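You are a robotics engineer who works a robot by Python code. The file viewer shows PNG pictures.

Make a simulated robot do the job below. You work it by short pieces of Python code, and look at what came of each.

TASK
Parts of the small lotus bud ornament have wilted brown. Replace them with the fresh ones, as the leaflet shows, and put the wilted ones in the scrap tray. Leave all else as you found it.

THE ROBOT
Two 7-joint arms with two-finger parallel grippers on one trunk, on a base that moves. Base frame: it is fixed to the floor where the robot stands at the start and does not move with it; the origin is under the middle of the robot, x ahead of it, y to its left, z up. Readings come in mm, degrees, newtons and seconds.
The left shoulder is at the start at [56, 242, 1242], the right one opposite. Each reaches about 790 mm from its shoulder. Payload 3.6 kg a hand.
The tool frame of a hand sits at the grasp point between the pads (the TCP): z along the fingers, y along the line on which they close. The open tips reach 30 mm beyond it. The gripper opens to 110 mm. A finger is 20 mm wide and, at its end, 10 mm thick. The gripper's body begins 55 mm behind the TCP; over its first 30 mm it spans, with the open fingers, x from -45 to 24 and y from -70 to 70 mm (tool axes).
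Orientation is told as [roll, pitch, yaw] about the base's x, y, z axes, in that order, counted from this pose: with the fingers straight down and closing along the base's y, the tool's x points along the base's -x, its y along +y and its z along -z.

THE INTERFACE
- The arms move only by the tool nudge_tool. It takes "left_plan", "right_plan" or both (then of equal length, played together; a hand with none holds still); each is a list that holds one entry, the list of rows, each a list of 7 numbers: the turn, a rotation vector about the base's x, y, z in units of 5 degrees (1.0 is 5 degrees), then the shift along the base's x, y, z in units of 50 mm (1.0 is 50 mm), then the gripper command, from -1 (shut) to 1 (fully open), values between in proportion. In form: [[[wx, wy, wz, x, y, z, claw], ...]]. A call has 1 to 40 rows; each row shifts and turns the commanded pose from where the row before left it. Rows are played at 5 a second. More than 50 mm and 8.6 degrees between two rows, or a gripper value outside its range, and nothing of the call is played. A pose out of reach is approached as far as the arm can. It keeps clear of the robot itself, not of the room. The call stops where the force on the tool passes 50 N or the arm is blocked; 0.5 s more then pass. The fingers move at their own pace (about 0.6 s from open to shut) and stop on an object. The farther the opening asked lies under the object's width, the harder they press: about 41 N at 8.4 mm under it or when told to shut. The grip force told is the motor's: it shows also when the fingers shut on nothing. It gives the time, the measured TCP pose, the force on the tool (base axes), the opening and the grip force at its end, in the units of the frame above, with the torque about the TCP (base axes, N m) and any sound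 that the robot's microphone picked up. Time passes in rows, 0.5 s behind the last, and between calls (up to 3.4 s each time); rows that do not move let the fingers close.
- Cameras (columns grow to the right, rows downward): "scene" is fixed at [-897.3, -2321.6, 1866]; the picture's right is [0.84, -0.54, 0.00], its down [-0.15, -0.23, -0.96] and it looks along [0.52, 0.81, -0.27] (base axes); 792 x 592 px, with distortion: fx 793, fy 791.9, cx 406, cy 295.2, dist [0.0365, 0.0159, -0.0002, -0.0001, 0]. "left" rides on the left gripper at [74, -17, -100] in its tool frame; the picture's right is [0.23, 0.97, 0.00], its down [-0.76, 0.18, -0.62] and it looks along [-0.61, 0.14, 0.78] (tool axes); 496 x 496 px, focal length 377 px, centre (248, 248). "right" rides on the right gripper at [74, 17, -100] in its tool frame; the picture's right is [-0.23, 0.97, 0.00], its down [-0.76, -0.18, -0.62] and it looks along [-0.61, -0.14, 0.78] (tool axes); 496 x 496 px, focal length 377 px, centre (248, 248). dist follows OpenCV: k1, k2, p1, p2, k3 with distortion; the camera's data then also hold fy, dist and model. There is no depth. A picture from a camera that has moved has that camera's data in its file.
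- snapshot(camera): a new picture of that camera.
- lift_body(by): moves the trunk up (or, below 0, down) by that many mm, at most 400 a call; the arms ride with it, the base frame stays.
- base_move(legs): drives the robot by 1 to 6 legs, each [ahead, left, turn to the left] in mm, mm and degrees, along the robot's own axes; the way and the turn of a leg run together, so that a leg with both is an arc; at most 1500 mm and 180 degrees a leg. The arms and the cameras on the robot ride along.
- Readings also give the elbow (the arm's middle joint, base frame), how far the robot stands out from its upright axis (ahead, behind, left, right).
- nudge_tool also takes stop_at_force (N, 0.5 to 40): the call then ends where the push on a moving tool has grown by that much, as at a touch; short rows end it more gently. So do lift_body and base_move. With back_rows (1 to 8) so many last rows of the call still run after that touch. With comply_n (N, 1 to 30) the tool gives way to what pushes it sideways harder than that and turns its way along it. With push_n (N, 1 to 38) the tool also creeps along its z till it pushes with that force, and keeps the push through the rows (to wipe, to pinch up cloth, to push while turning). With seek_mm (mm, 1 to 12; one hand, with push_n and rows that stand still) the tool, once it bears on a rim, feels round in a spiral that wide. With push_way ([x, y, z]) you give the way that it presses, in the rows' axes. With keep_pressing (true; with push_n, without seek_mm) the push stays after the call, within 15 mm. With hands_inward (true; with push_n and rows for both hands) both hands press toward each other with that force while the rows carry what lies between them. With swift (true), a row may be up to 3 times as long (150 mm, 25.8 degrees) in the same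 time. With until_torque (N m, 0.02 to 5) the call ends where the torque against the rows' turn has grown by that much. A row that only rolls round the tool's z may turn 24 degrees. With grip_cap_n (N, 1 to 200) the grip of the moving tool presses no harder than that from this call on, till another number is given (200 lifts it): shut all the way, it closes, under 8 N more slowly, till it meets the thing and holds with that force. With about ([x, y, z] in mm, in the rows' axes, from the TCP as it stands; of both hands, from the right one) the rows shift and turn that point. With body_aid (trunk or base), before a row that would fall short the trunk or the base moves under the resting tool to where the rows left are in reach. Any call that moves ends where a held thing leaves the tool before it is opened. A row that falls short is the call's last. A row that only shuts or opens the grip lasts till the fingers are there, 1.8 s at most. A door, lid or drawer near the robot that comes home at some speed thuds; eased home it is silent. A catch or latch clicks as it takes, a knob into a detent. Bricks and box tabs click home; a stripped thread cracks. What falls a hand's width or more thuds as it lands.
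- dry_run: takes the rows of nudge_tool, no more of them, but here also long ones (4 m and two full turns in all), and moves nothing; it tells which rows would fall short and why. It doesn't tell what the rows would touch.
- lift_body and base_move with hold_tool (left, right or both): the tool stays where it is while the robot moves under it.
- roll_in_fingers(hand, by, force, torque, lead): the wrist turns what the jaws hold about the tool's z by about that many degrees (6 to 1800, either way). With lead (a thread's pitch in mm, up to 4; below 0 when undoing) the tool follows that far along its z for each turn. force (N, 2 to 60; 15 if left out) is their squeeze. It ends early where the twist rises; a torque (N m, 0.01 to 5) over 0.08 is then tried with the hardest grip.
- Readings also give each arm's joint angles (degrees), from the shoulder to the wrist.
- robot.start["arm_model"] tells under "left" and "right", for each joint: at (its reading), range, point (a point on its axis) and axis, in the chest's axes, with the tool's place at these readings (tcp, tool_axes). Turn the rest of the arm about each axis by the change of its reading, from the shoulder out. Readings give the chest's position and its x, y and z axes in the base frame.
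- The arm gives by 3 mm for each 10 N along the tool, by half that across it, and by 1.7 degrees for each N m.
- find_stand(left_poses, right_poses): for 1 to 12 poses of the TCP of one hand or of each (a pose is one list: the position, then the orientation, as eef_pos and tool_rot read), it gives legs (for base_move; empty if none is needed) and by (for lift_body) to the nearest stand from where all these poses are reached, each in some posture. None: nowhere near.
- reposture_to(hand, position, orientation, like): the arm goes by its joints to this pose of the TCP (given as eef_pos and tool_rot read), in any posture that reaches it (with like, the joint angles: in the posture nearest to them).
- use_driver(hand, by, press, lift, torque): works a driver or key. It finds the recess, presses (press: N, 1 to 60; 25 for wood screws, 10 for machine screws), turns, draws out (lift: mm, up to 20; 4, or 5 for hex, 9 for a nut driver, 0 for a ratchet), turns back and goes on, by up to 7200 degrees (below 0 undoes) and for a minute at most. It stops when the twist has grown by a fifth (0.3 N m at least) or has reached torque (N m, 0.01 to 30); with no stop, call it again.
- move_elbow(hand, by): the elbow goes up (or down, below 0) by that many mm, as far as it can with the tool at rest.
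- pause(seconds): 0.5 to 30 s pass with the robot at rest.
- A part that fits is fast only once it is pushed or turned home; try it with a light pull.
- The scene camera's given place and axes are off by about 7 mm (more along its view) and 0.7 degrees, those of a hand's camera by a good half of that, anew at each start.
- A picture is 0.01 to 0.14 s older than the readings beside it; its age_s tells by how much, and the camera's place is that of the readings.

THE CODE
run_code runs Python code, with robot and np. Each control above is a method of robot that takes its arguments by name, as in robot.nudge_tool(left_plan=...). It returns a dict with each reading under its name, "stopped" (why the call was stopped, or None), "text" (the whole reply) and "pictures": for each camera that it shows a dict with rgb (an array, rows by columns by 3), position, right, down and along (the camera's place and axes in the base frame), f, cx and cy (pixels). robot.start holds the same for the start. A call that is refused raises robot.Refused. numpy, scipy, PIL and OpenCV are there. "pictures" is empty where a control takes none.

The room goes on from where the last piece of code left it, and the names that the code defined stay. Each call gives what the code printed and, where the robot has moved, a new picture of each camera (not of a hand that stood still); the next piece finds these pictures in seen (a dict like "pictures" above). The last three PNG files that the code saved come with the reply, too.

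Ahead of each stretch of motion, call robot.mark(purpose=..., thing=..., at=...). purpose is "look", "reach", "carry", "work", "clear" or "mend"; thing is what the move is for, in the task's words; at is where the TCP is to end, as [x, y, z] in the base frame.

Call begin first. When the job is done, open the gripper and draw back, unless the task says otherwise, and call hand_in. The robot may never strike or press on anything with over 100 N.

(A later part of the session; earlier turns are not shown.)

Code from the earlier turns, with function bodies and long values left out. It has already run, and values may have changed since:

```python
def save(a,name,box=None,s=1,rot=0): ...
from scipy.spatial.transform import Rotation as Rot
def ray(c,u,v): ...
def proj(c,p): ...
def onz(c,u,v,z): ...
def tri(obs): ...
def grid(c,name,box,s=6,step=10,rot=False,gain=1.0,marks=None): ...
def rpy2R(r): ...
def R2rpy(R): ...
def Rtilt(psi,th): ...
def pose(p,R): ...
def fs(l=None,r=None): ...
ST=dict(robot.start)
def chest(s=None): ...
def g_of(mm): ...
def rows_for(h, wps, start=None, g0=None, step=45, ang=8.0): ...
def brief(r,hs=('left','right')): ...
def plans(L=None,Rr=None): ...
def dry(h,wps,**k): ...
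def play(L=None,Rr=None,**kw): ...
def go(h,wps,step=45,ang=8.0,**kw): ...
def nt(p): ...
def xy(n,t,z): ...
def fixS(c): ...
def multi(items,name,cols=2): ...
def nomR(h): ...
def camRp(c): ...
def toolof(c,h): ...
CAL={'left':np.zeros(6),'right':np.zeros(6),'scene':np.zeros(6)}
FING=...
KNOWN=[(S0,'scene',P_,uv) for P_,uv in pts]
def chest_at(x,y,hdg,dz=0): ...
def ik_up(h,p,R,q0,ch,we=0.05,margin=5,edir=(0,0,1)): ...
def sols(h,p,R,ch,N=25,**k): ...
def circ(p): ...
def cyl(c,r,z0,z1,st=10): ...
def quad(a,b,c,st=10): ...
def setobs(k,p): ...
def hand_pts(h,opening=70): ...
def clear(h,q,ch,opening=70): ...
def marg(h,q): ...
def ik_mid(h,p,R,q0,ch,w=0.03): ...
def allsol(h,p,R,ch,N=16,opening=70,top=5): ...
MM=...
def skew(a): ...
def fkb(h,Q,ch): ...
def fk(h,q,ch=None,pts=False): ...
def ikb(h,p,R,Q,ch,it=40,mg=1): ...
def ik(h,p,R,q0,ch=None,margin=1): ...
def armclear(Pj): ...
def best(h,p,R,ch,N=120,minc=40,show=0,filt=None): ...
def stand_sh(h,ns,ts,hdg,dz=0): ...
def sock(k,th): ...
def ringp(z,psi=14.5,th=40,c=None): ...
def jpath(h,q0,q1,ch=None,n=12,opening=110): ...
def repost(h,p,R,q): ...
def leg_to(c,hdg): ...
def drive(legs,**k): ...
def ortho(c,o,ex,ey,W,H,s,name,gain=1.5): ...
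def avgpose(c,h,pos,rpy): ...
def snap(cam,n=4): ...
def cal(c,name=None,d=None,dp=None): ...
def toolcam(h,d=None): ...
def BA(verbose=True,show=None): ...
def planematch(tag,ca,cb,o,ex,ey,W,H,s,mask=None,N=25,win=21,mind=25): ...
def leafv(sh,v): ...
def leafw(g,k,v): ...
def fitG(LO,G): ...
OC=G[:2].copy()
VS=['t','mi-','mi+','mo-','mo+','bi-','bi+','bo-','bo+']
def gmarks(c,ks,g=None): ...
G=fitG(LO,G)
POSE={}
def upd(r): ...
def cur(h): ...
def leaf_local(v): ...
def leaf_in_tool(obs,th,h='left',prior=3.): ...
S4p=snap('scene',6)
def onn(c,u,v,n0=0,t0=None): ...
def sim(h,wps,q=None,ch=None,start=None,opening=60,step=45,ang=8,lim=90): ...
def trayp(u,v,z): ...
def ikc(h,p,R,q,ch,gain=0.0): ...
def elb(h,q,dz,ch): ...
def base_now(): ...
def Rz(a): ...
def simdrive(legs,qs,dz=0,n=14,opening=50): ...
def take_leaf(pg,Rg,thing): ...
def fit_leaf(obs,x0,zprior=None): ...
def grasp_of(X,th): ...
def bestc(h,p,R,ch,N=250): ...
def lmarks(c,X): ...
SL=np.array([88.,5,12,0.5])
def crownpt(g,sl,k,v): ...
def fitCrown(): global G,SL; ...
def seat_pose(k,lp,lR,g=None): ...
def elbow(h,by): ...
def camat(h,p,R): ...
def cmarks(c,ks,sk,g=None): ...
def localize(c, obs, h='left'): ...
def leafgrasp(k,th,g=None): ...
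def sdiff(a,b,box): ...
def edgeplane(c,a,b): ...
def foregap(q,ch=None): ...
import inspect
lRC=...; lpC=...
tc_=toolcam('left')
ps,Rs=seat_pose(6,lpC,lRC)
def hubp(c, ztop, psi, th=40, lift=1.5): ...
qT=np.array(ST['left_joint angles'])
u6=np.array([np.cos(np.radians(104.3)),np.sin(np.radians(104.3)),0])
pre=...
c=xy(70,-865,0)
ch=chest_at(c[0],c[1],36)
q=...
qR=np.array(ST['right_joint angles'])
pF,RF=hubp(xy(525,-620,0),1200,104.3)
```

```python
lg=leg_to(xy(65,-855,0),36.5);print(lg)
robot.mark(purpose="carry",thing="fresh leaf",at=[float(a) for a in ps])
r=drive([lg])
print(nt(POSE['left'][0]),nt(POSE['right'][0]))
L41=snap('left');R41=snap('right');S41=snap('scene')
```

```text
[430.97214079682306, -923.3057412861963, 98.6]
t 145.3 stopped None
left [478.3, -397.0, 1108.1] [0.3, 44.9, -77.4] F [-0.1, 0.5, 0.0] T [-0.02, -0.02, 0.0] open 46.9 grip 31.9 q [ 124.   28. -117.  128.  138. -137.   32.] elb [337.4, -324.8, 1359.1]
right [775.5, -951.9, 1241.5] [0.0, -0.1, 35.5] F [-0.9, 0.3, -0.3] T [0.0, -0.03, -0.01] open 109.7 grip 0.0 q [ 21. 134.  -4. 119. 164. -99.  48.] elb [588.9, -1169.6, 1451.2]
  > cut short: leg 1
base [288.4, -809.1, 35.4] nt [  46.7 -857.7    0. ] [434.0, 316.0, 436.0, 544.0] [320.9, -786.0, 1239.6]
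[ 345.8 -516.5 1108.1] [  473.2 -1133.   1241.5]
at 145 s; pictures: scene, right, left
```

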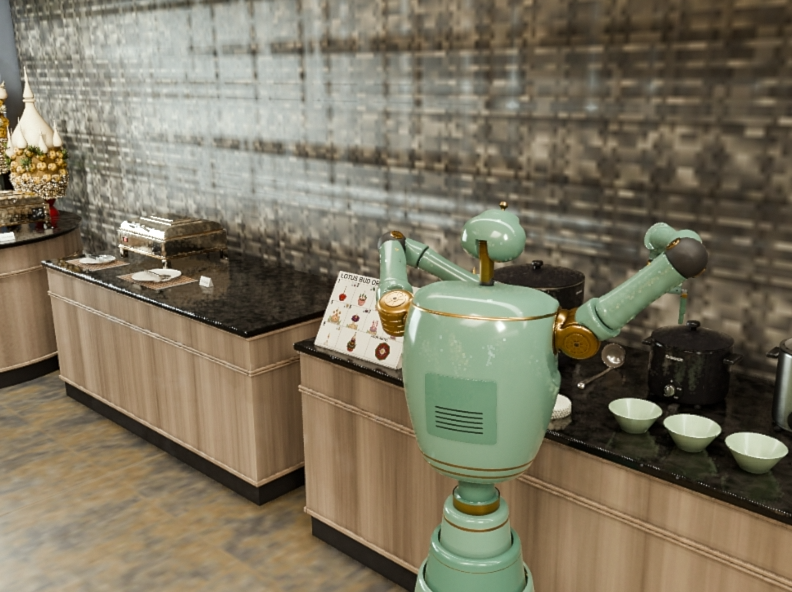

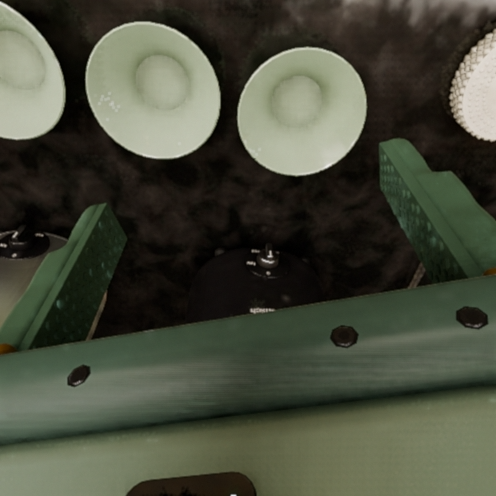

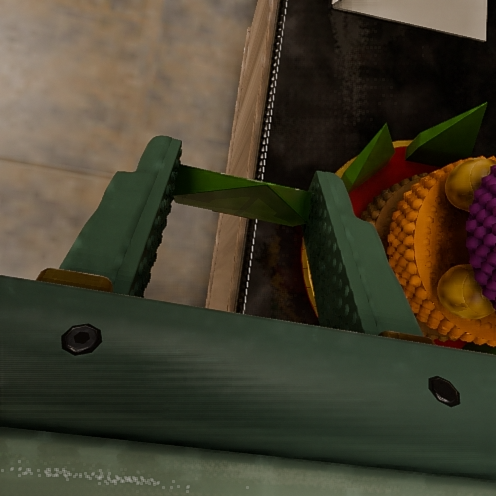

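```python
grid(L41,'a.png',(300,80,496,280),5,marks=cmarks(L41,[1,2,3],[]),gain=1.3)
wps=[(xy(405,-630,1075),Rtilt(102,42),None),(pre,Rs,None)]
q=sim('left',wps+[(ps+[0,0,16],Rs,None),(ps,Rs,None),(ps-45*u6+[0,0,50],Rs,None)],opening=50)
print(sdiff(S4p,S41,(335,300,375,350)))
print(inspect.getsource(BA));print(CAL);print(FING);print(KNOWN)
```

```text
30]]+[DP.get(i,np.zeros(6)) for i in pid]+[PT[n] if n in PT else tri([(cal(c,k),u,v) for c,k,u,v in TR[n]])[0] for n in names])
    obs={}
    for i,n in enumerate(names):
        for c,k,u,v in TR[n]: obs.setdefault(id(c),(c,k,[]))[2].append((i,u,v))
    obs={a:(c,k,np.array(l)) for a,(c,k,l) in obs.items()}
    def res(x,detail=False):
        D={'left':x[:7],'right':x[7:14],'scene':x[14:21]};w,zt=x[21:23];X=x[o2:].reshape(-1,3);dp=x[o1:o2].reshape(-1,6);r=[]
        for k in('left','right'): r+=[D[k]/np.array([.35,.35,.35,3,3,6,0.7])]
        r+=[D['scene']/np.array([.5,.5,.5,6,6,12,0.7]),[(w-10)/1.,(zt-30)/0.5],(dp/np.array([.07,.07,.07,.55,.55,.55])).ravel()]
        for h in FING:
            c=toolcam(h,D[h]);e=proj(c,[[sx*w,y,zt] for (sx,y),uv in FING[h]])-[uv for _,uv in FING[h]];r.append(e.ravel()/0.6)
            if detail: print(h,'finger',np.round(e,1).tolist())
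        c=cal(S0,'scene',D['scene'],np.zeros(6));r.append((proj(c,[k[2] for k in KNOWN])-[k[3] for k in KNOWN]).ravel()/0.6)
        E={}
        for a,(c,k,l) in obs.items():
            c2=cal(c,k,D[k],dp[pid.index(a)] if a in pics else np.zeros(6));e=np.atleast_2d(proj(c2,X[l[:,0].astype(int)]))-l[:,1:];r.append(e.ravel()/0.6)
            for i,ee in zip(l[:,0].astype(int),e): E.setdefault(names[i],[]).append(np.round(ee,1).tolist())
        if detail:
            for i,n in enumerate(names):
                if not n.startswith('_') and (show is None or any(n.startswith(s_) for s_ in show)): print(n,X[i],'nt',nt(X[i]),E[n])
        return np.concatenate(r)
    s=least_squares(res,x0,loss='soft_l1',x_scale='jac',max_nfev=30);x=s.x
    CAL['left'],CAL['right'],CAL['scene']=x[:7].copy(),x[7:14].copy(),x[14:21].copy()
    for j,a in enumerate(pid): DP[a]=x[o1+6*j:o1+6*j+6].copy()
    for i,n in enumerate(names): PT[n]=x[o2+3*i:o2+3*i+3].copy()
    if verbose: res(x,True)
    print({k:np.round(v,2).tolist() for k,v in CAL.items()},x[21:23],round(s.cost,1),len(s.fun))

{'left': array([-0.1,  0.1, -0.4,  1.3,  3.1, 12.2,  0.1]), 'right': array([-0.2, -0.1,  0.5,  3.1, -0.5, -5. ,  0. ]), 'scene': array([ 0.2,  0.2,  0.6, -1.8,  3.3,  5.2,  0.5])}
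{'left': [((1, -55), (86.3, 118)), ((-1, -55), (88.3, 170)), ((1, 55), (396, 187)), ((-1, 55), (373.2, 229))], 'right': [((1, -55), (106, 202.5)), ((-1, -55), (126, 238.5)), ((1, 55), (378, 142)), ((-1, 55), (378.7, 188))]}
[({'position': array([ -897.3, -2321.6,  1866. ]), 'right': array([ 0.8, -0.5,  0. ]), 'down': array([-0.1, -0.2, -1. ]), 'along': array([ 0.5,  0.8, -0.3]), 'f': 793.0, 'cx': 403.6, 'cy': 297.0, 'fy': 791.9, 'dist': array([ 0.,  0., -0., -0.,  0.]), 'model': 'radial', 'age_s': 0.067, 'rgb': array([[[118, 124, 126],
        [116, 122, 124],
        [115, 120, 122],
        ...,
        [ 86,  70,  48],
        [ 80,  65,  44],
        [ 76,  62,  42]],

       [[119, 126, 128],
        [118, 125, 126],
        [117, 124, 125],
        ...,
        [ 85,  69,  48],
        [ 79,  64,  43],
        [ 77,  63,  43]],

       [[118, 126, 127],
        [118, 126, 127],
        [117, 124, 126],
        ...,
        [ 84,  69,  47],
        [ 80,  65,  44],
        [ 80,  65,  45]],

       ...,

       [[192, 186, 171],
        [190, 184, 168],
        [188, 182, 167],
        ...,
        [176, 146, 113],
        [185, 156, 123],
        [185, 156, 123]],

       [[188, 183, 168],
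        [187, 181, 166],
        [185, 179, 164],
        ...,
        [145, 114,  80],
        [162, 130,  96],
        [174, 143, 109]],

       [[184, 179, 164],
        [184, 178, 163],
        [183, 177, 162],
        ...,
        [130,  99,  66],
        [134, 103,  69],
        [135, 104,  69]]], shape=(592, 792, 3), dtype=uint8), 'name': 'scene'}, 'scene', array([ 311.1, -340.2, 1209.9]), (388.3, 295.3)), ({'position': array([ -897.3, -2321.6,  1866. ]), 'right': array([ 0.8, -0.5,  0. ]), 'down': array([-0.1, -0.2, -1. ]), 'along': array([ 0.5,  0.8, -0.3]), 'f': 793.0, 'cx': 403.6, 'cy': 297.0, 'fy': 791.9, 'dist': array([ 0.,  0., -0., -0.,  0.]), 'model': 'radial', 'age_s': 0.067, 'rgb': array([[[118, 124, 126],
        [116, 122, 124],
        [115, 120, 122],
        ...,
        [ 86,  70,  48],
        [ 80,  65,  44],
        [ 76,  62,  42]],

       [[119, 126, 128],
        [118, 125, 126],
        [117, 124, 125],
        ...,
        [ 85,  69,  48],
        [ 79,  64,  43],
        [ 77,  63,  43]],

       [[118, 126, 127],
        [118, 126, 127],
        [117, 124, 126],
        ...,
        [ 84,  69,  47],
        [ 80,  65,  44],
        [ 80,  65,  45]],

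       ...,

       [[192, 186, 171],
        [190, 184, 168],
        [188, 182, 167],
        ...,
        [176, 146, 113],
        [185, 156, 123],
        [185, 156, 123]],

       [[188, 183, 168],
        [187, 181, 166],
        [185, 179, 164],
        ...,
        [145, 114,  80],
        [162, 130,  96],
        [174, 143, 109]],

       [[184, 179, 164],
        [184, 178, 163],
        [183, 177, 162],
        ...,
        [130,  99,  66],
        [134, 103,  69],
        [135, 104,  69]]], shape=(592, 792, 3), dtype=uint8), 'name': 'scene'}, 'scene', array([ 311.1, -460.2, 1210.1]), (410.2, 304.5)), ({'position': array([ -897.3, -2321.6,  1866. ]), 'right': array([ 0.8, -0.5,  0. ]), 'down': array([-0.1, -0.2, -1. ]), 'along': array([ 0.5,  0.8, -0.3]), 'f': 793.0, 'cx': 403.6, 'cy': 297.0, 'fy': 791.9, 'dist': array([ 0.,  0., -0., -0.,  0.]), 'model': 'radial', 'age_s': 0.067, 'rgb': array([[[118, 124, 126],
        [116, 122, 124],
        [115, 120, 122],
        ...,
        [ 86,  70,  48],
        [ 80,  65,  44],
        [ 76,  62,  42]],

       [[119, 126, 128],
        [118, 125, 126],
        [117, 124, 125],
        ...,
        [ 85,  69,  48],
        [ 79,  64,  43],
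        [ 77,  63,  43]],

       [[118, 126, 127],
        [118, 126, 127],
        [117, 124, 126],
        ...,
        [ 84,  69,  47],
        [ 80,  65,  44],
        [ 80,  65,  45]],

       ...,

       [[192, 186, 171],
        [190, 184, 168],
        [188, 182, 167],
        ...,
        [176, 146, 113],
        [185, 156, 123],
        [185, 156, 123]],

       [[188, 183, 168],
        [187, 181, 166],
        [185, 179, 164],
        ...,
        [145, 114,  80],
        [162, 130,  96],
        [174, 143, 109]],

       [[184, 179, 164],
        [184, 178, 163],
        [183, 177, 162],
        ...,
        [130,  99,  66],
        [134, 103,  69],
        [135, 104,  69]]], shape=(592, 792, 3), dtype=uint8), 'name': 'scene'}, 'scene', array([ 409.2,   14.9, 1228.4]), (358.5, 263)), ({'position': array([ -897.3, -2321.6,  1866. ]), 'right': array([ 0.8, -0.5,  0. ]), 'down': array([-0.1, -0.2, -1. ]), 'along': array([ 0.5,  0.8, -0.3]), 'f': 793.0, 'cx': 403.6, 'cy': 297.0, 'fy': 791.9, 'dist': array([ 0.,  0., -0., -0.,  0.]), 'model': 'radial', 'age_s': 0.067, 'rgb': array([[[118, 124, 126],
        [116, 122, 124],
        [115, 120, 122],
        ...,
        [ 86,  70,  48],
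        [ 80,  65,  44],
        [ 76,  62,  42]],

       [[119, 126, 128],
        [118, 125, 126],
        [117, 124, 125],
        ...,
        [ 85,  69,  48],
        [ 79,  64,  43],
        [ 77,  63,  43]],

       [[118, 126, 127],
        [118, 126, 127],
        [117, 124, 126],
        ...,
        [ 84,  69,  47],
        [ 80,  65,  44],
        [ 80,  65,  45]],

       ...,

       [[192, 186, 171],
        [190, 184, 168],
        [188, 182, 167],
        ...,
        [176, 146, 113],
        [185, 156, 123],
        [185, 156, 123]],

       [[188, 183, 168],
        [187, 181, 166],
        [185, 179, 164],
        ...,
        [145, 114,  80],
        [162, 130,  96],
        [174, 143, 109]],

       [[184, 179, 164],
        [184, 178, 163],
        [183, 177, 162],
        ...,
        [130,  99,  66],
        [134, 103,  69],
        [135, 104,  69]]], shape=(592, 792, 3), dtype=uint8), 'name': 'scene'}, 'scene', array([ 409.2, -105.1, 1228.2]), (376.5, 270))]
at 145 s; pictures: a.png
```

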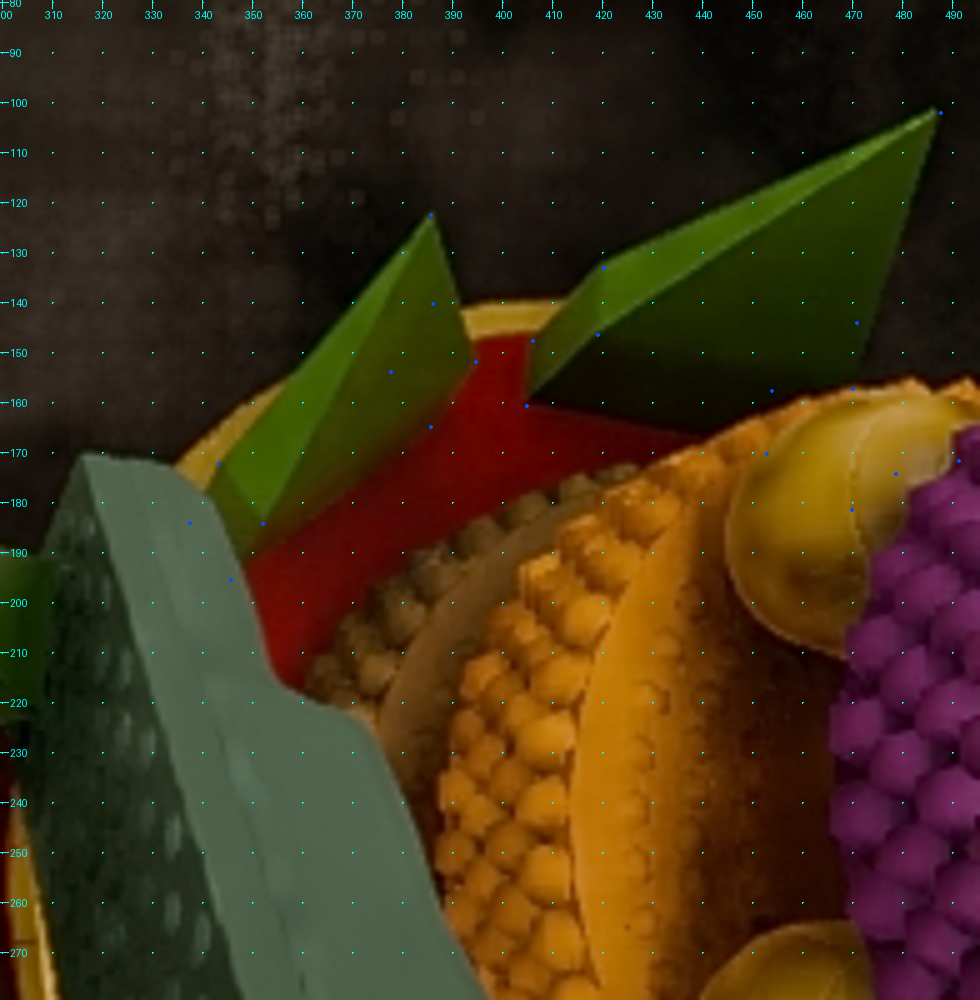

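```python
wps=[(xy(420,-630,1070),Rtilt(102,41),None),(pre,Rs,None)]
q=sim('left',wps+[(ps+[0,0,16],Rs,None),(ps,Rs,None),(ps-45*u6+[0,0,50],Rs,None)],opening=50)
print(sdiff(S4p,S41,(335,300,375,350)))
dry('left',wps+[(ps+[0,0,16],Rs,None),(ps,Rs,None)])
```

```text
[ 420. -630. 1070.] 4 r q [ 115.    0. -117.  103.  141. -137.   34.] err 0.0 dq 8 E [ 314. -534. 1329.] {'stack': (72, 'hand')}
[ 525. -630.  991.] 3 r q [  93.  -11. -116.   62.  123. -143.   18.] err 0.0 dq 16 E [ 336. -591. 1212.] {'stack': (51, 'hand')}
[ 526. -602.  971.] 1 r q [  90.   -7. -115.   63.  116. -140.   15.] err 0.0 dq 7 E [ 332. -570. 1196.] {'stack': (22, 'hand')}
[ 526. -602.  955.] 1 r q [  88.   -7. -114.   61.  113. -139.   13.] err 0.0 dq 3 E [ 330. -573. 1182.] {'stack': (20, 'hand'), 'counter': (87, 'hand')}
[ 524. -647. 1005.] 2 r q [  95.  -13. -115.   62.  127. -145.   20.] err 0.0 dq 7 E [ 337. -603. 1220.] {'stack': (46, 'hand')}
[-0.02, -0.02]
9 rows: every row is in reach
at 145 s; pictures: scene
```

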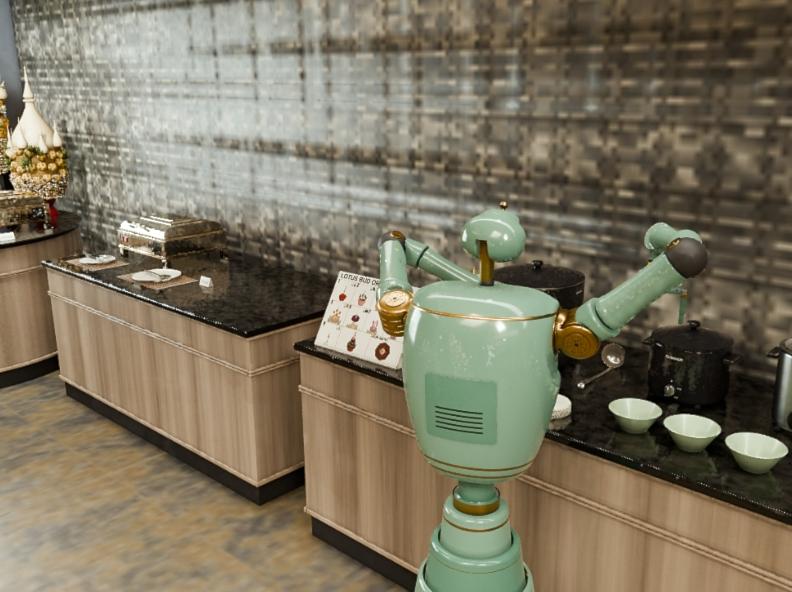

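```python
r=go('left',wps)
L42=snap('left')
print(POSE['left'][0]-pre)
grid(L42,'a.png',(60,0,460,260),3.2,marks=cmarks(L42,[5,7],[6]),gain=1.5)
```

```text
t 147.2 stopped None
left [683.1, -452.5, 991.7] [-1.0, 54.2, -75.9] F [0.2, -0.8, -0.4] T [0.04, 0.04, 0.01] open 46.9 grip 31.4 q [  94.  -11. -116.   62.  123. -142.   17.] elb [495.2, -468.5, 1214.5]
  > left joints allow a turn about the tool's z of: [200.0, -170.0]
[1.2 2.6 0.5]
at 147 s; pictures: scene, left, a.png
```

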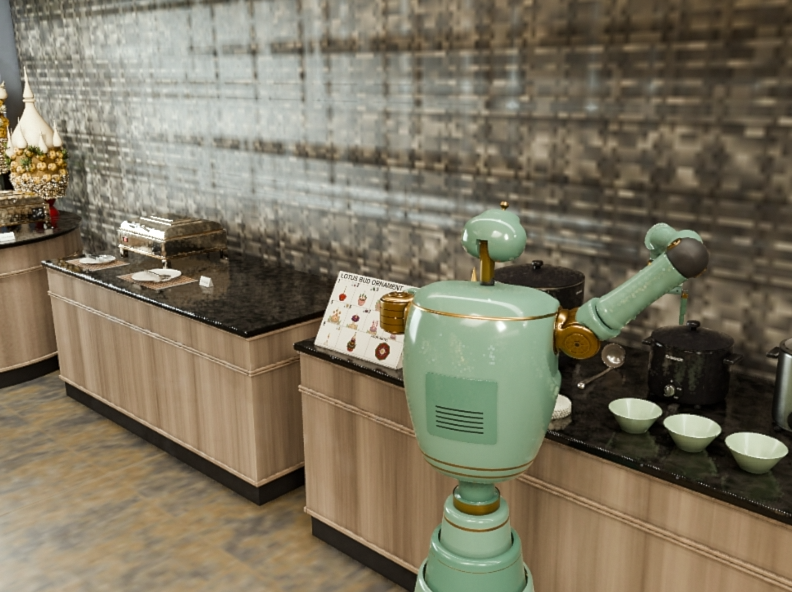

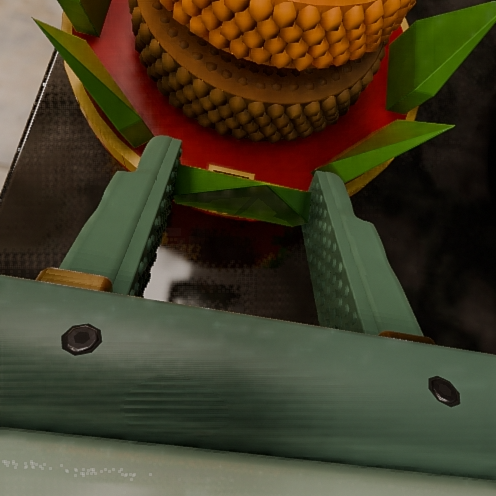

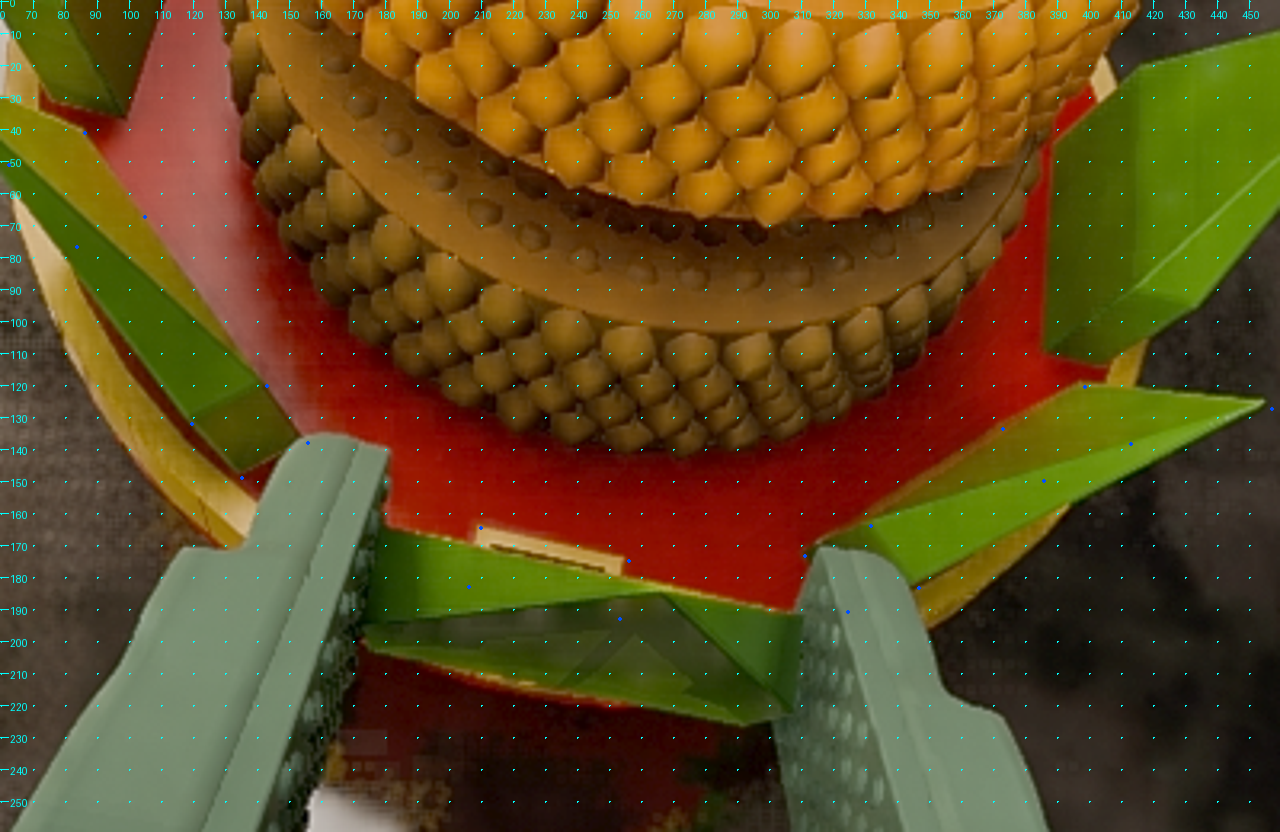

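```python
mk=cmarks(L42,[4,5,7,0],[6])
multi([(L42,(25,10,165,155),4.5,dict(marks=mk,gain=1.5)),(L42,(356,0,496,145),4.5,dict(marks=mk,gain=1.5)),(L42,(195,145,275,200),7.8,dict(marks=mk,gain=1.3)),(L42,(300,110,465,200),3.8,dict(marks=mk,gain=1.5))],'a.png')
cc=cal(L42)
for k in(4,5,7,0): print(k,{v:np.round(proj(cc,leafw(G,k,v)),1).tolist() for v in VS})
print({v:np.round(proj(cc,crownpt(G,SL,6,v)),1).tolist() for v in('si-','si+')})
```

```text
4 {'t': [5.4, -166.5], 'mi-': [104.3, -70.4], 'mi+': [78.9, 0.9], 'mo-': [80.5, -77.4], 'mo+': [53.1, -6.0], 'bi-': [120.7, -29.9], 'bi+': [99.1, 36.6], 'bo-': [99.1, -35.9], 'bo+': [75.8, 30.7]}
5 {'t': [31.6, 17.8], 'mi-': [86.0, 41.2], 'mi+': [142.9, 120.2], 'mo-': [62.2, 51.0], 'mo+': [119.6, 131.9], 'bi-': [104.8, 67.3], 'bi+': [155.7, 138.0], 'bo-': [83.7, 76.6], 'bo+': [135.0, 148.8]}
7 {'t': [456.9, 127.2], 'mi-': [331.6, 164.0], 'mi+': [398.5, 120.6], 'mo-': [346.6, 183.2], 'mo+': [412.8, 138.2], 'bi-': [311.1, 173.2], 'bi+': [372.8, 133.4], 'bo-': [324.6, 190.8], 'bo+': [385.8, 149.7]}
0 {'t': [519.9, -4.2], 'mi-': [415.0, 90.6], 'mi+': [417.0, 21.4], 'mo-': [435.0, 96.0], 'mo+': [435.7, 26.9], 'bi-': [386.0, 110.3], 'bi+': [389.5, 45.7], 'bo-': [404.7, 115.1], 'bo+': [407.1, 50.7]}
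{'si-': [209.8, 164.6], 'si+': [256.0, 174.8]}
at 147 s; pictures: a.png
```

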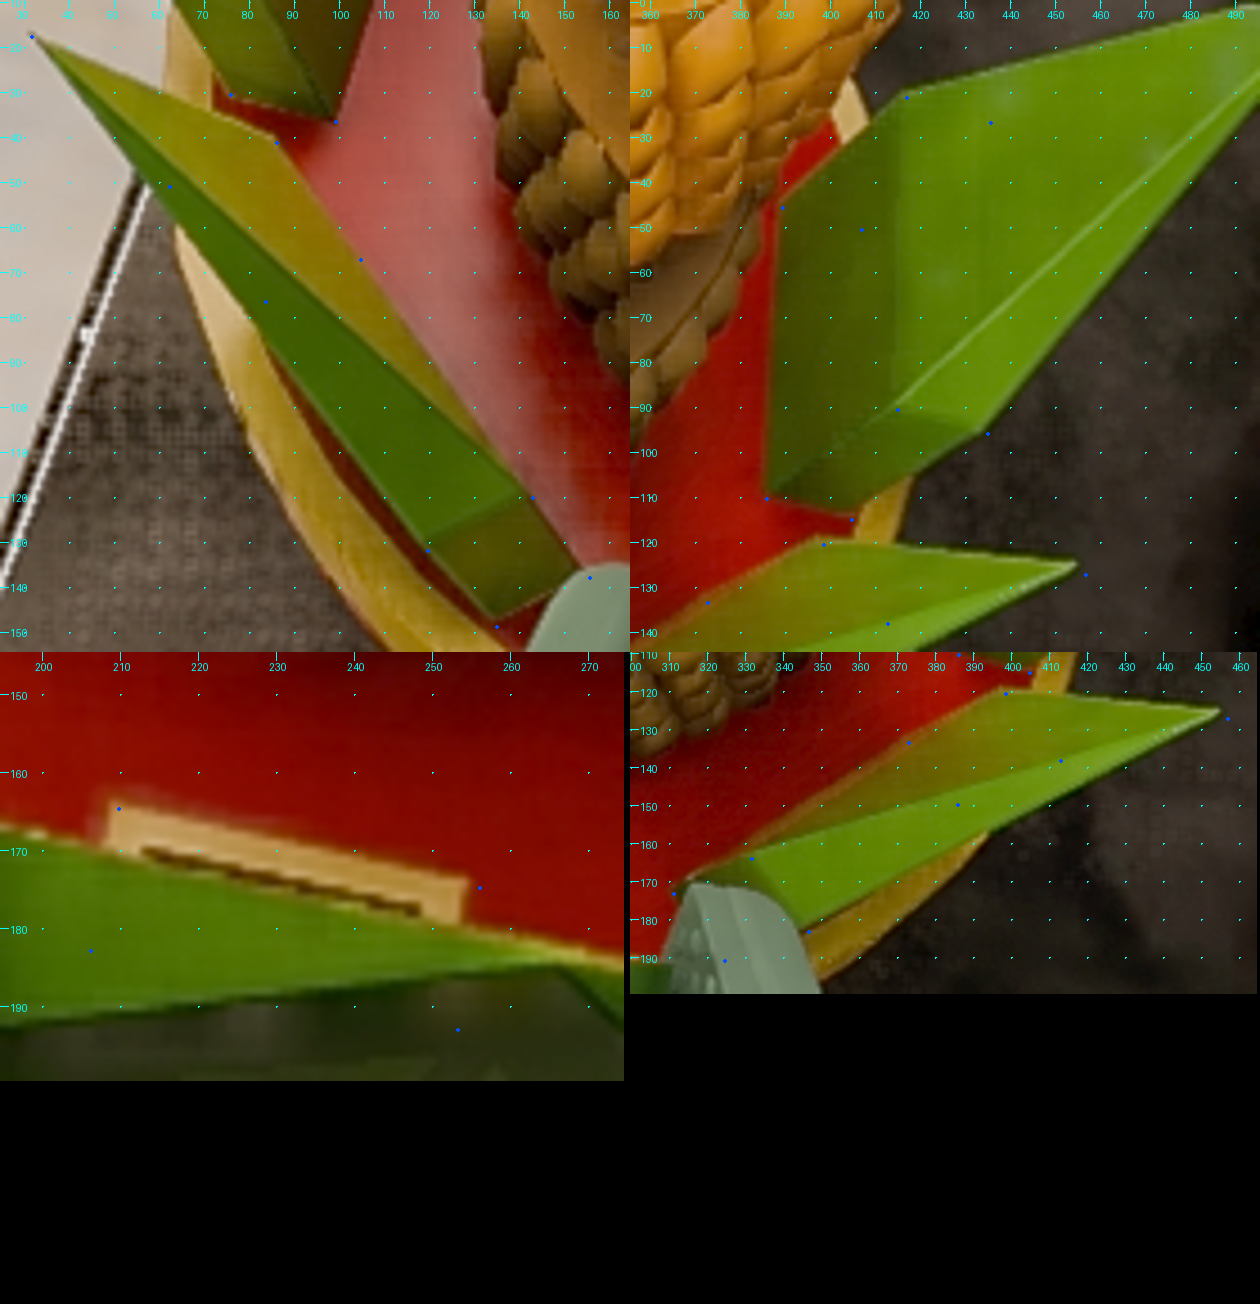

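```python
obs=[(6,'si-',208.8,163.6),(6,'si+',254.6,173.6),(5,'t',31,16.5),(5,'mi-',85,39.5),(5,'mi+',141.5,118.5),(5,'mo+',118.7,130),(5,'bo+',134.7,147.2),(7,'t',455,125),(7,'mi-',331,162.3),(7,'mi+',396.8,118.7),(7,'mo-',345,182),(0,'mi+',415.7,20),(0,'bi+',388.3,44.7),(0,'bi-',385,109.3),(0,'mi-',413.8,89.5),(0,'mo-',433.7,95),(0,'bo-',404,114.2),(4,'bi+',98.6,36.6)]
POSE['left']=localize(L42,obs)
r=go('left',[(ps+[0,0,26]-6*u6,Rs,None),(ps+[0,0,16],Rs,None,20)])
L43=snap('left');print(POSE['left'][0]-ps)
mk=cmarks(L43,[4,5,7,0],[6])
grid(L43,'a.png',(0,0,496,260),2.6,marks=mk,gain=1.5)
cc=cal(L43)
for k in(5,7): print(k,{v:np.round(proj(cc,leafw(G,k,v)),1).tolist() for v in VS})
```

```text
tool shift [0.77, -0.64, 0.27] res [ 0.1 -0.4  0.4 -0.2 -0.3 -0.3  0.2  0.5  0.5  0.3  0.1  0.4 -0.5  0.2  0.   0.4 -0.6  0.2  0.4  0.6  0.3 -0.3  0.1  0.3  0.1  0.1 -0.1 -0.2 -0.1
 -0.1 -0.1 -0.3 -0.4 -0.3 -0.2 -1. ]
t 148.0 stopped None
left [674.3, -428.5, 971.4] [-0.1, 54.7, -75.5] F [-0.6, 0.1, -0.1] T [-0.02, -0.02, 0.0] open 46.9 grip 31.8 q [  91.   -7. -116.   64.  117. -139.   15.] elb [481.7, -451.0, 1201.6]
  > left joints allow a turn about the tool's z of: [200.0, -170.0]
[-0.7 -0.5 16.2]
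5 {'t': [-20.4, 31.2], 'mi-': [60.5, 55.1], 'mi+': [128.0, 149.4], 'mo-': [31.6, 66.9], 'mo+': [99.8, 164.1], 'bi-': [85.0, 83.9], 'bi+': [144.3, 166.6], 'bo-': [60.0, 95.0], 'bo+': [119.8, 179.9]}
7 {'t': [509.4, 163.5], 'mi-': [350.2, 198.3], 'mi+': [424.9, 145.6], 'mo-': [368.0, 221.1], 'mo+': [441.7, 166.1], 'bi-': [324.1, 205.3], 'bi+': [392.6, 157.8], 'bo-': [339.8, 225.8], 'bo+': [407.6, 176.4]}
at 148 s; pictures: scene, left, a.png
```

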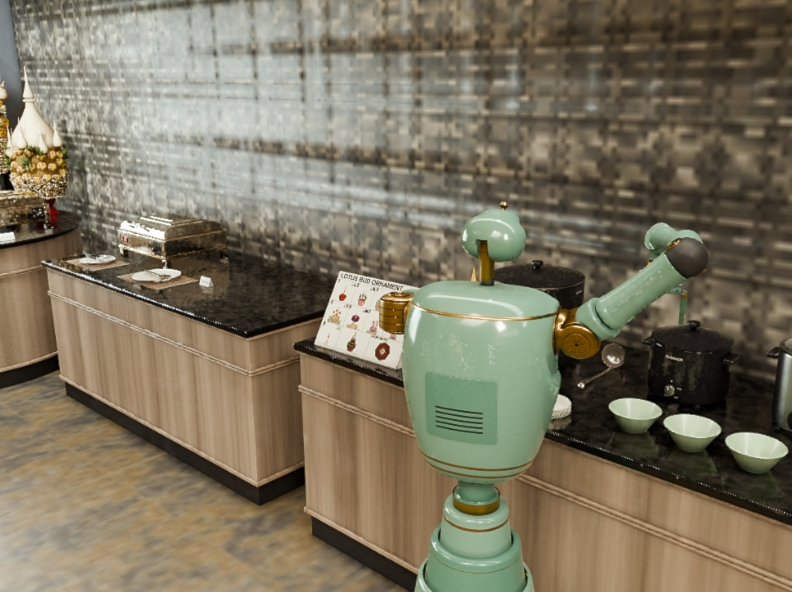

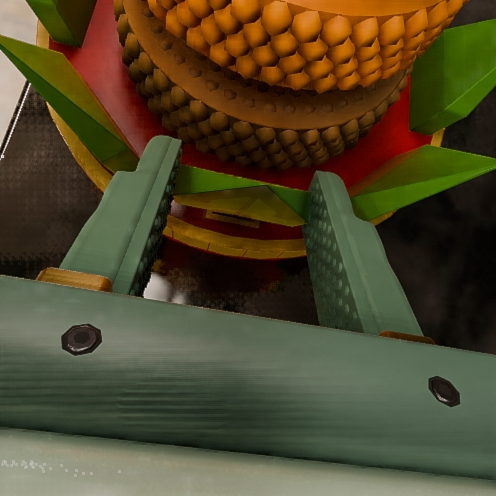

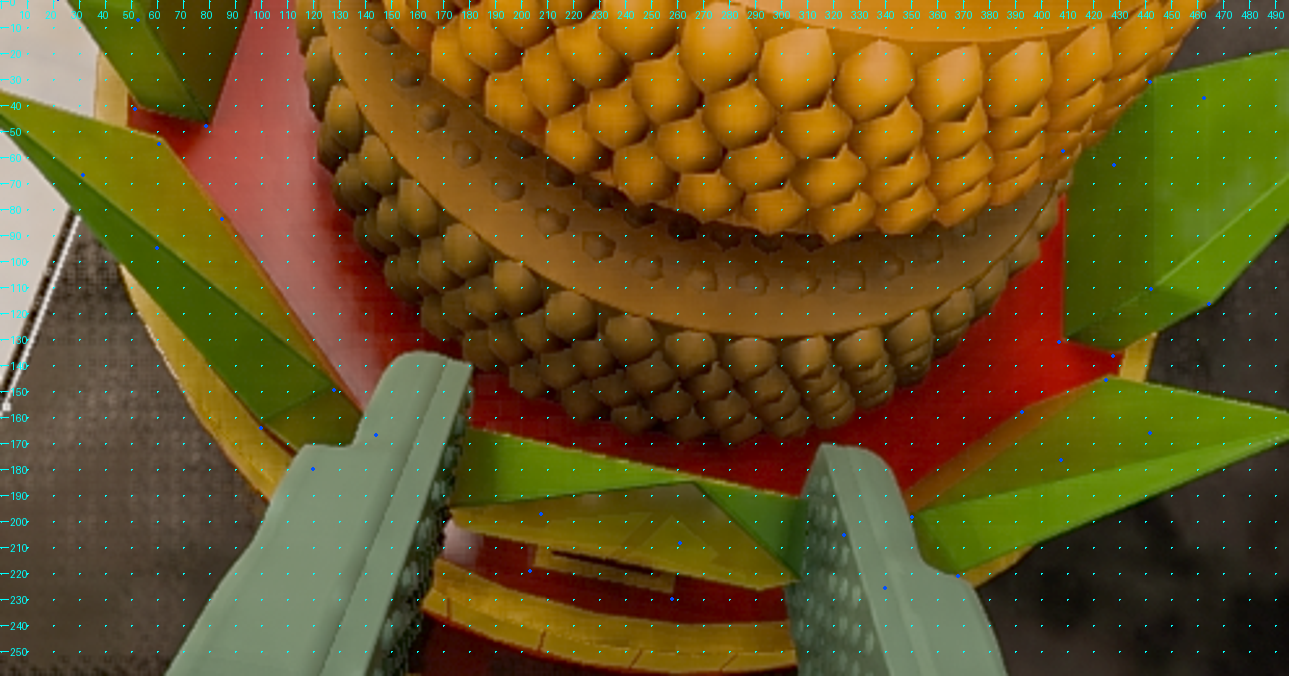

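```python
mk2=np.array([proj(tc_,lpC+lRC@leaf_local(v)) for v in VS])
multi([(L43,(15,30,155,185),4.2,dict(marks=mk,gain=1.5)),(L43,(340,90,496,230),4.2,dict(marks=mk,gain=1.5)),(L43,(165,150,320,245),4.2,dict(marks=np.r_[mk,mk2],gain=1.7)),(L43,(195,200,270,240),8.5,dict(marks=mk,gain=2))],'a.png')
for k in(4,0): print(k,{v:np.round(proj(cc,leafw(G,k,v)),1).tolist() for v in VS})
print({v:np.round(proj(cc,crownpt(G,SL,6,v)),1).tolist() for v in('so-','so+')})
```

```text
4 {'t': [-45.9, -197.9], 'mi-': [84.0, -75.5], 'mi+': [52.7, 7.3], 'mo-': [56.1, -83.8], 'mo+': [21.9, -0.8], 'bi-': [104.6, -28.3], 'bi+': [78.7, 48.2], 'bo-': [79.6, -35.4], 'bo+': [51.5, 41.3]}
0 {'t': [571.2, 3.4], 'mi-': [442.3, 110.5], 'mi+': [441.7, 30.9], 'mo-': [464.7, 116.4], 'mo+': [462.6, 37.1], 'bi-': [406.7, 131.0], 'bi+': [408.5, 57.6], 'bo-': [427.5, 136.3], 'bo+': [428.0, 63.1]}
{'so-': [203.4, 219.1], 'so+': [258.0, 230.0]}
at 148 s; pictures: a.png
```

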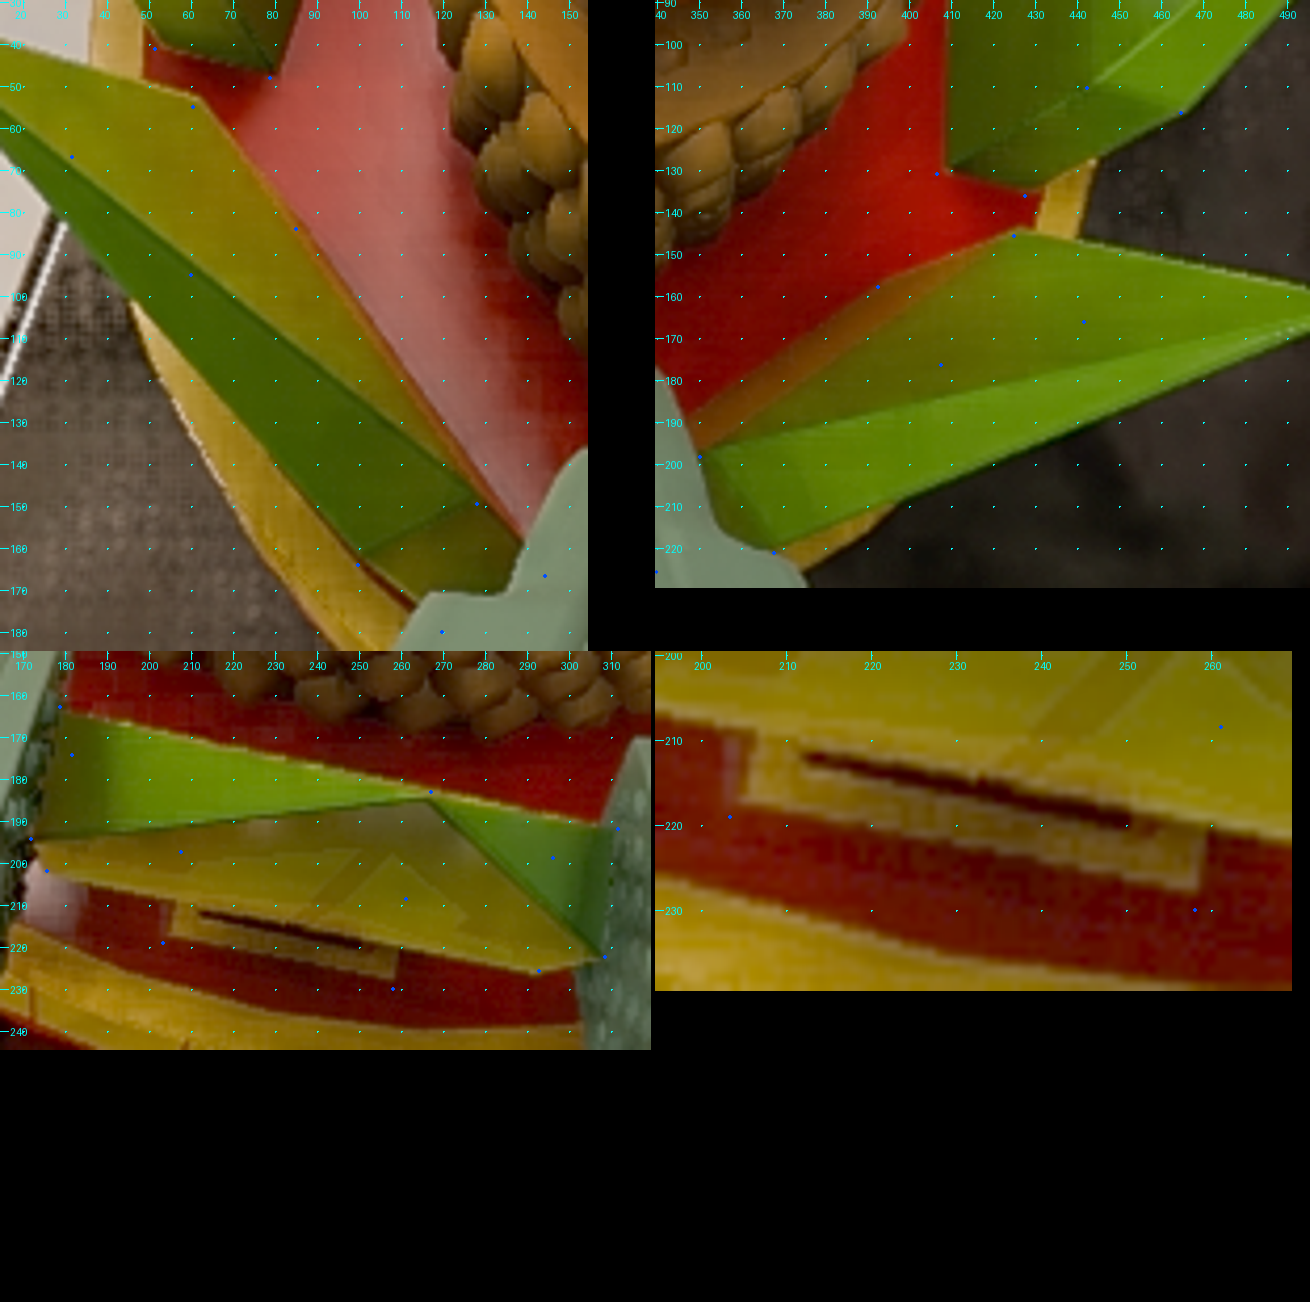

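```python
obs=[(6,'so-',204.5,217),(6,'so+',258.6,227.7),(5,'mi-',62,52.7),(5,'mi+',128.7,147.2),(5,'mo+',100.3,162),(7,'mi-',351.7,196.5),(7,'mi+',425.5,144),(7,'bi+',393,156),(0,'bi-',408.5,130),(0,'mi-',443,109.3),(0,'mo-',465.7,116),(0,'bo-',429,135.5),(4,'bi+',80.5,46.8),(4,'bo+',53,40.5)]
POSE['left']=localize(L43,obs);print(POSE['left'][0]-ps,np.degrees(Rot.from_matrix(POSE['left'][1]@Rs.T).as_rotvec()))
r=go('left',[(ps+[0,0,13],Rs,None,4),(ps+[0,0,0],Rs,None,4)],stop_at_force=5)
print(POSE['left'][0]-ps)
L44=snap('left');mk=cmarks(L44,[4,5,7,0],[6])
grid(L44,'a.png',(0,0,496,260),2.6,marks=np.r_[mk,mk2],gain=1.5)
```

```text
tool shift [0.04, -0.85, -0.16] res [-0.2  0.3  0.2  0.6 -0.   0.5  0.5  0.1  0.7 -0.1 -0.6  0.1  0.3  0.2  0.5  0.6 -0.9 -0.2  0.2 -0.1 -0.1 -0.9 -0.6 -0.4 -0.4 -0.2 -0.1 -0.8]
[-0.4 -1.2 15.5] [ 0.4 -0.2 -0. ]
t 149.7 stopped stopped in row 5 (left hand): the force on the tool changed by as much as was asked; the commanded pose now lies on the row's line, as far along as the tool got
left [674.3, -428.0, 958.8] [-0.4, 54.4, -75.8] F [1.4, 1.4, -0.7] T [0.07, -0.05, -0.05] open 46.9 grip 32.1 q [  89.   -7. -116.   62.  114. -138.   14.] elb [478.7, -454.4, 1189.2]
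  > left joints allow a turn about the tool's z of: [190.0, -170.0]
  > stopped in row 5 (left hand): the force on the tool changed by as much as was asked; the commanded pose now lies on the row's line, as far along as the tool got
[-0.7  0.   3.6]
at 150 s; pictures: scene, left, a.png
```

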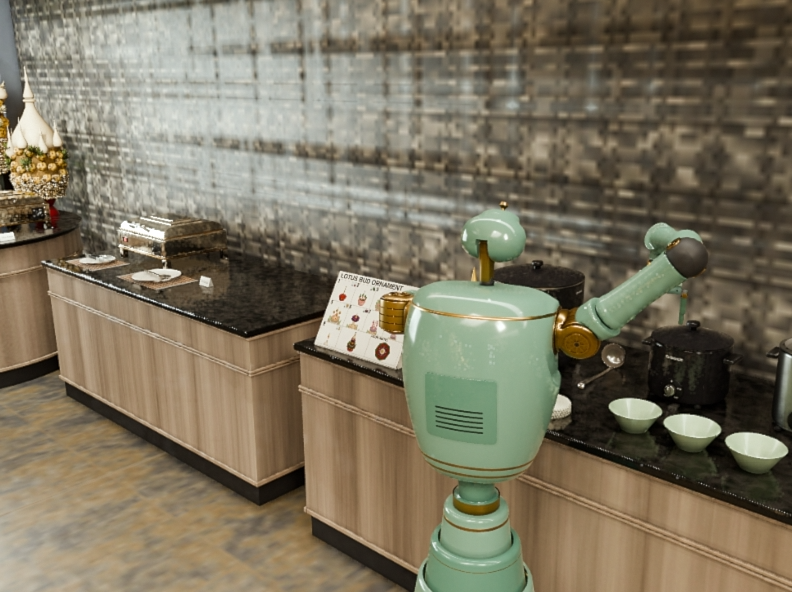

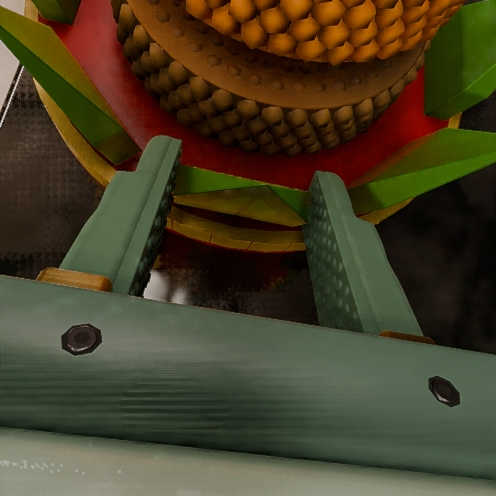

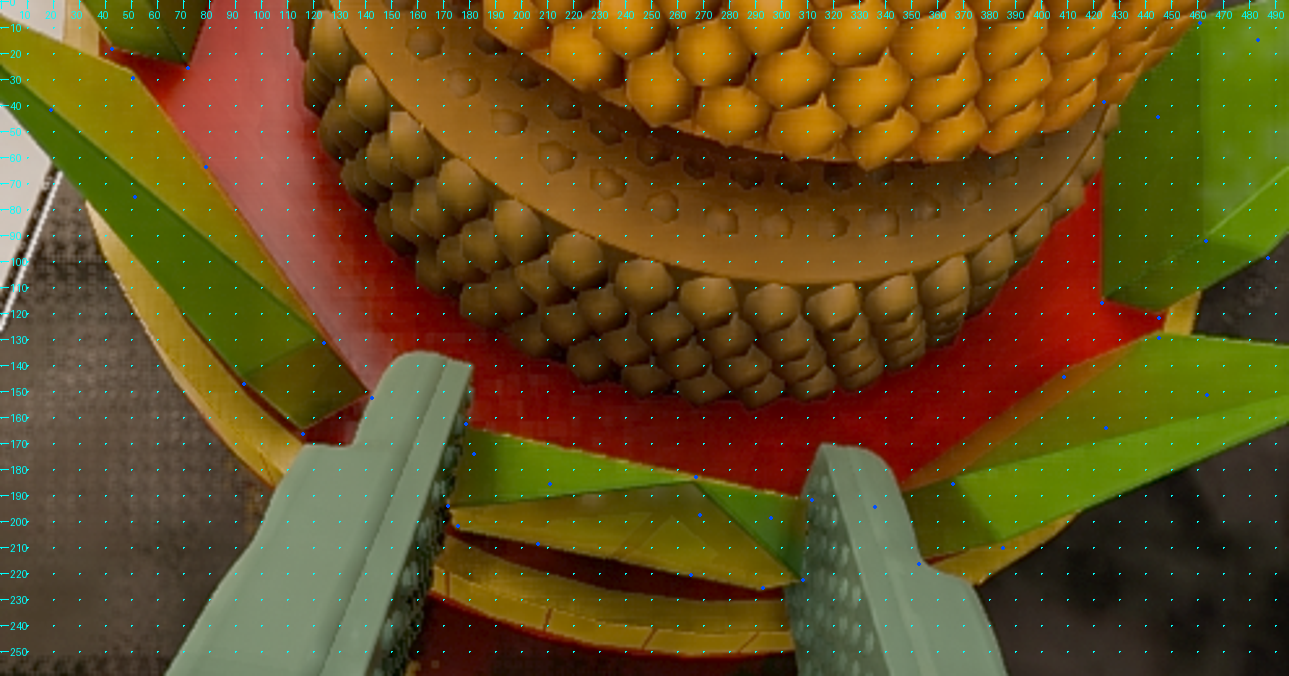

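```python
p_,R_=POSE['left']
r=go('left',[(p_+[0.4,0.2,-3.6],R_,None,1.8),(None,None,None),(None,None,None)],stop_at_force=7)
print(POSE['left'][0]-ps)
L45=snap('left');mk=cmarks(L45,[4,5,6,7,0],[])
grid(L45,'a.png',(0,0,496,260),2.6,marks=mk,gain=1.5)
```

```text
t 150.8 stopped None
left [674.6, -428.8, 956.3] [-0.6, 54.5, -76.1] F [-1.4, 1.8, 5.7] T [0.17, -0.05, 0.03] open 46.9 grip 32.0 q [  89.   -7. -116.   62.  114. -138.   13.] elb [483.0, -454.0, 1187.9]
  > left joints allow a turn about the tool's z of: [190.0, -170.0]
[-0.4 -0.8  1.1]
at 151 s; pictures: scene, a.png
```

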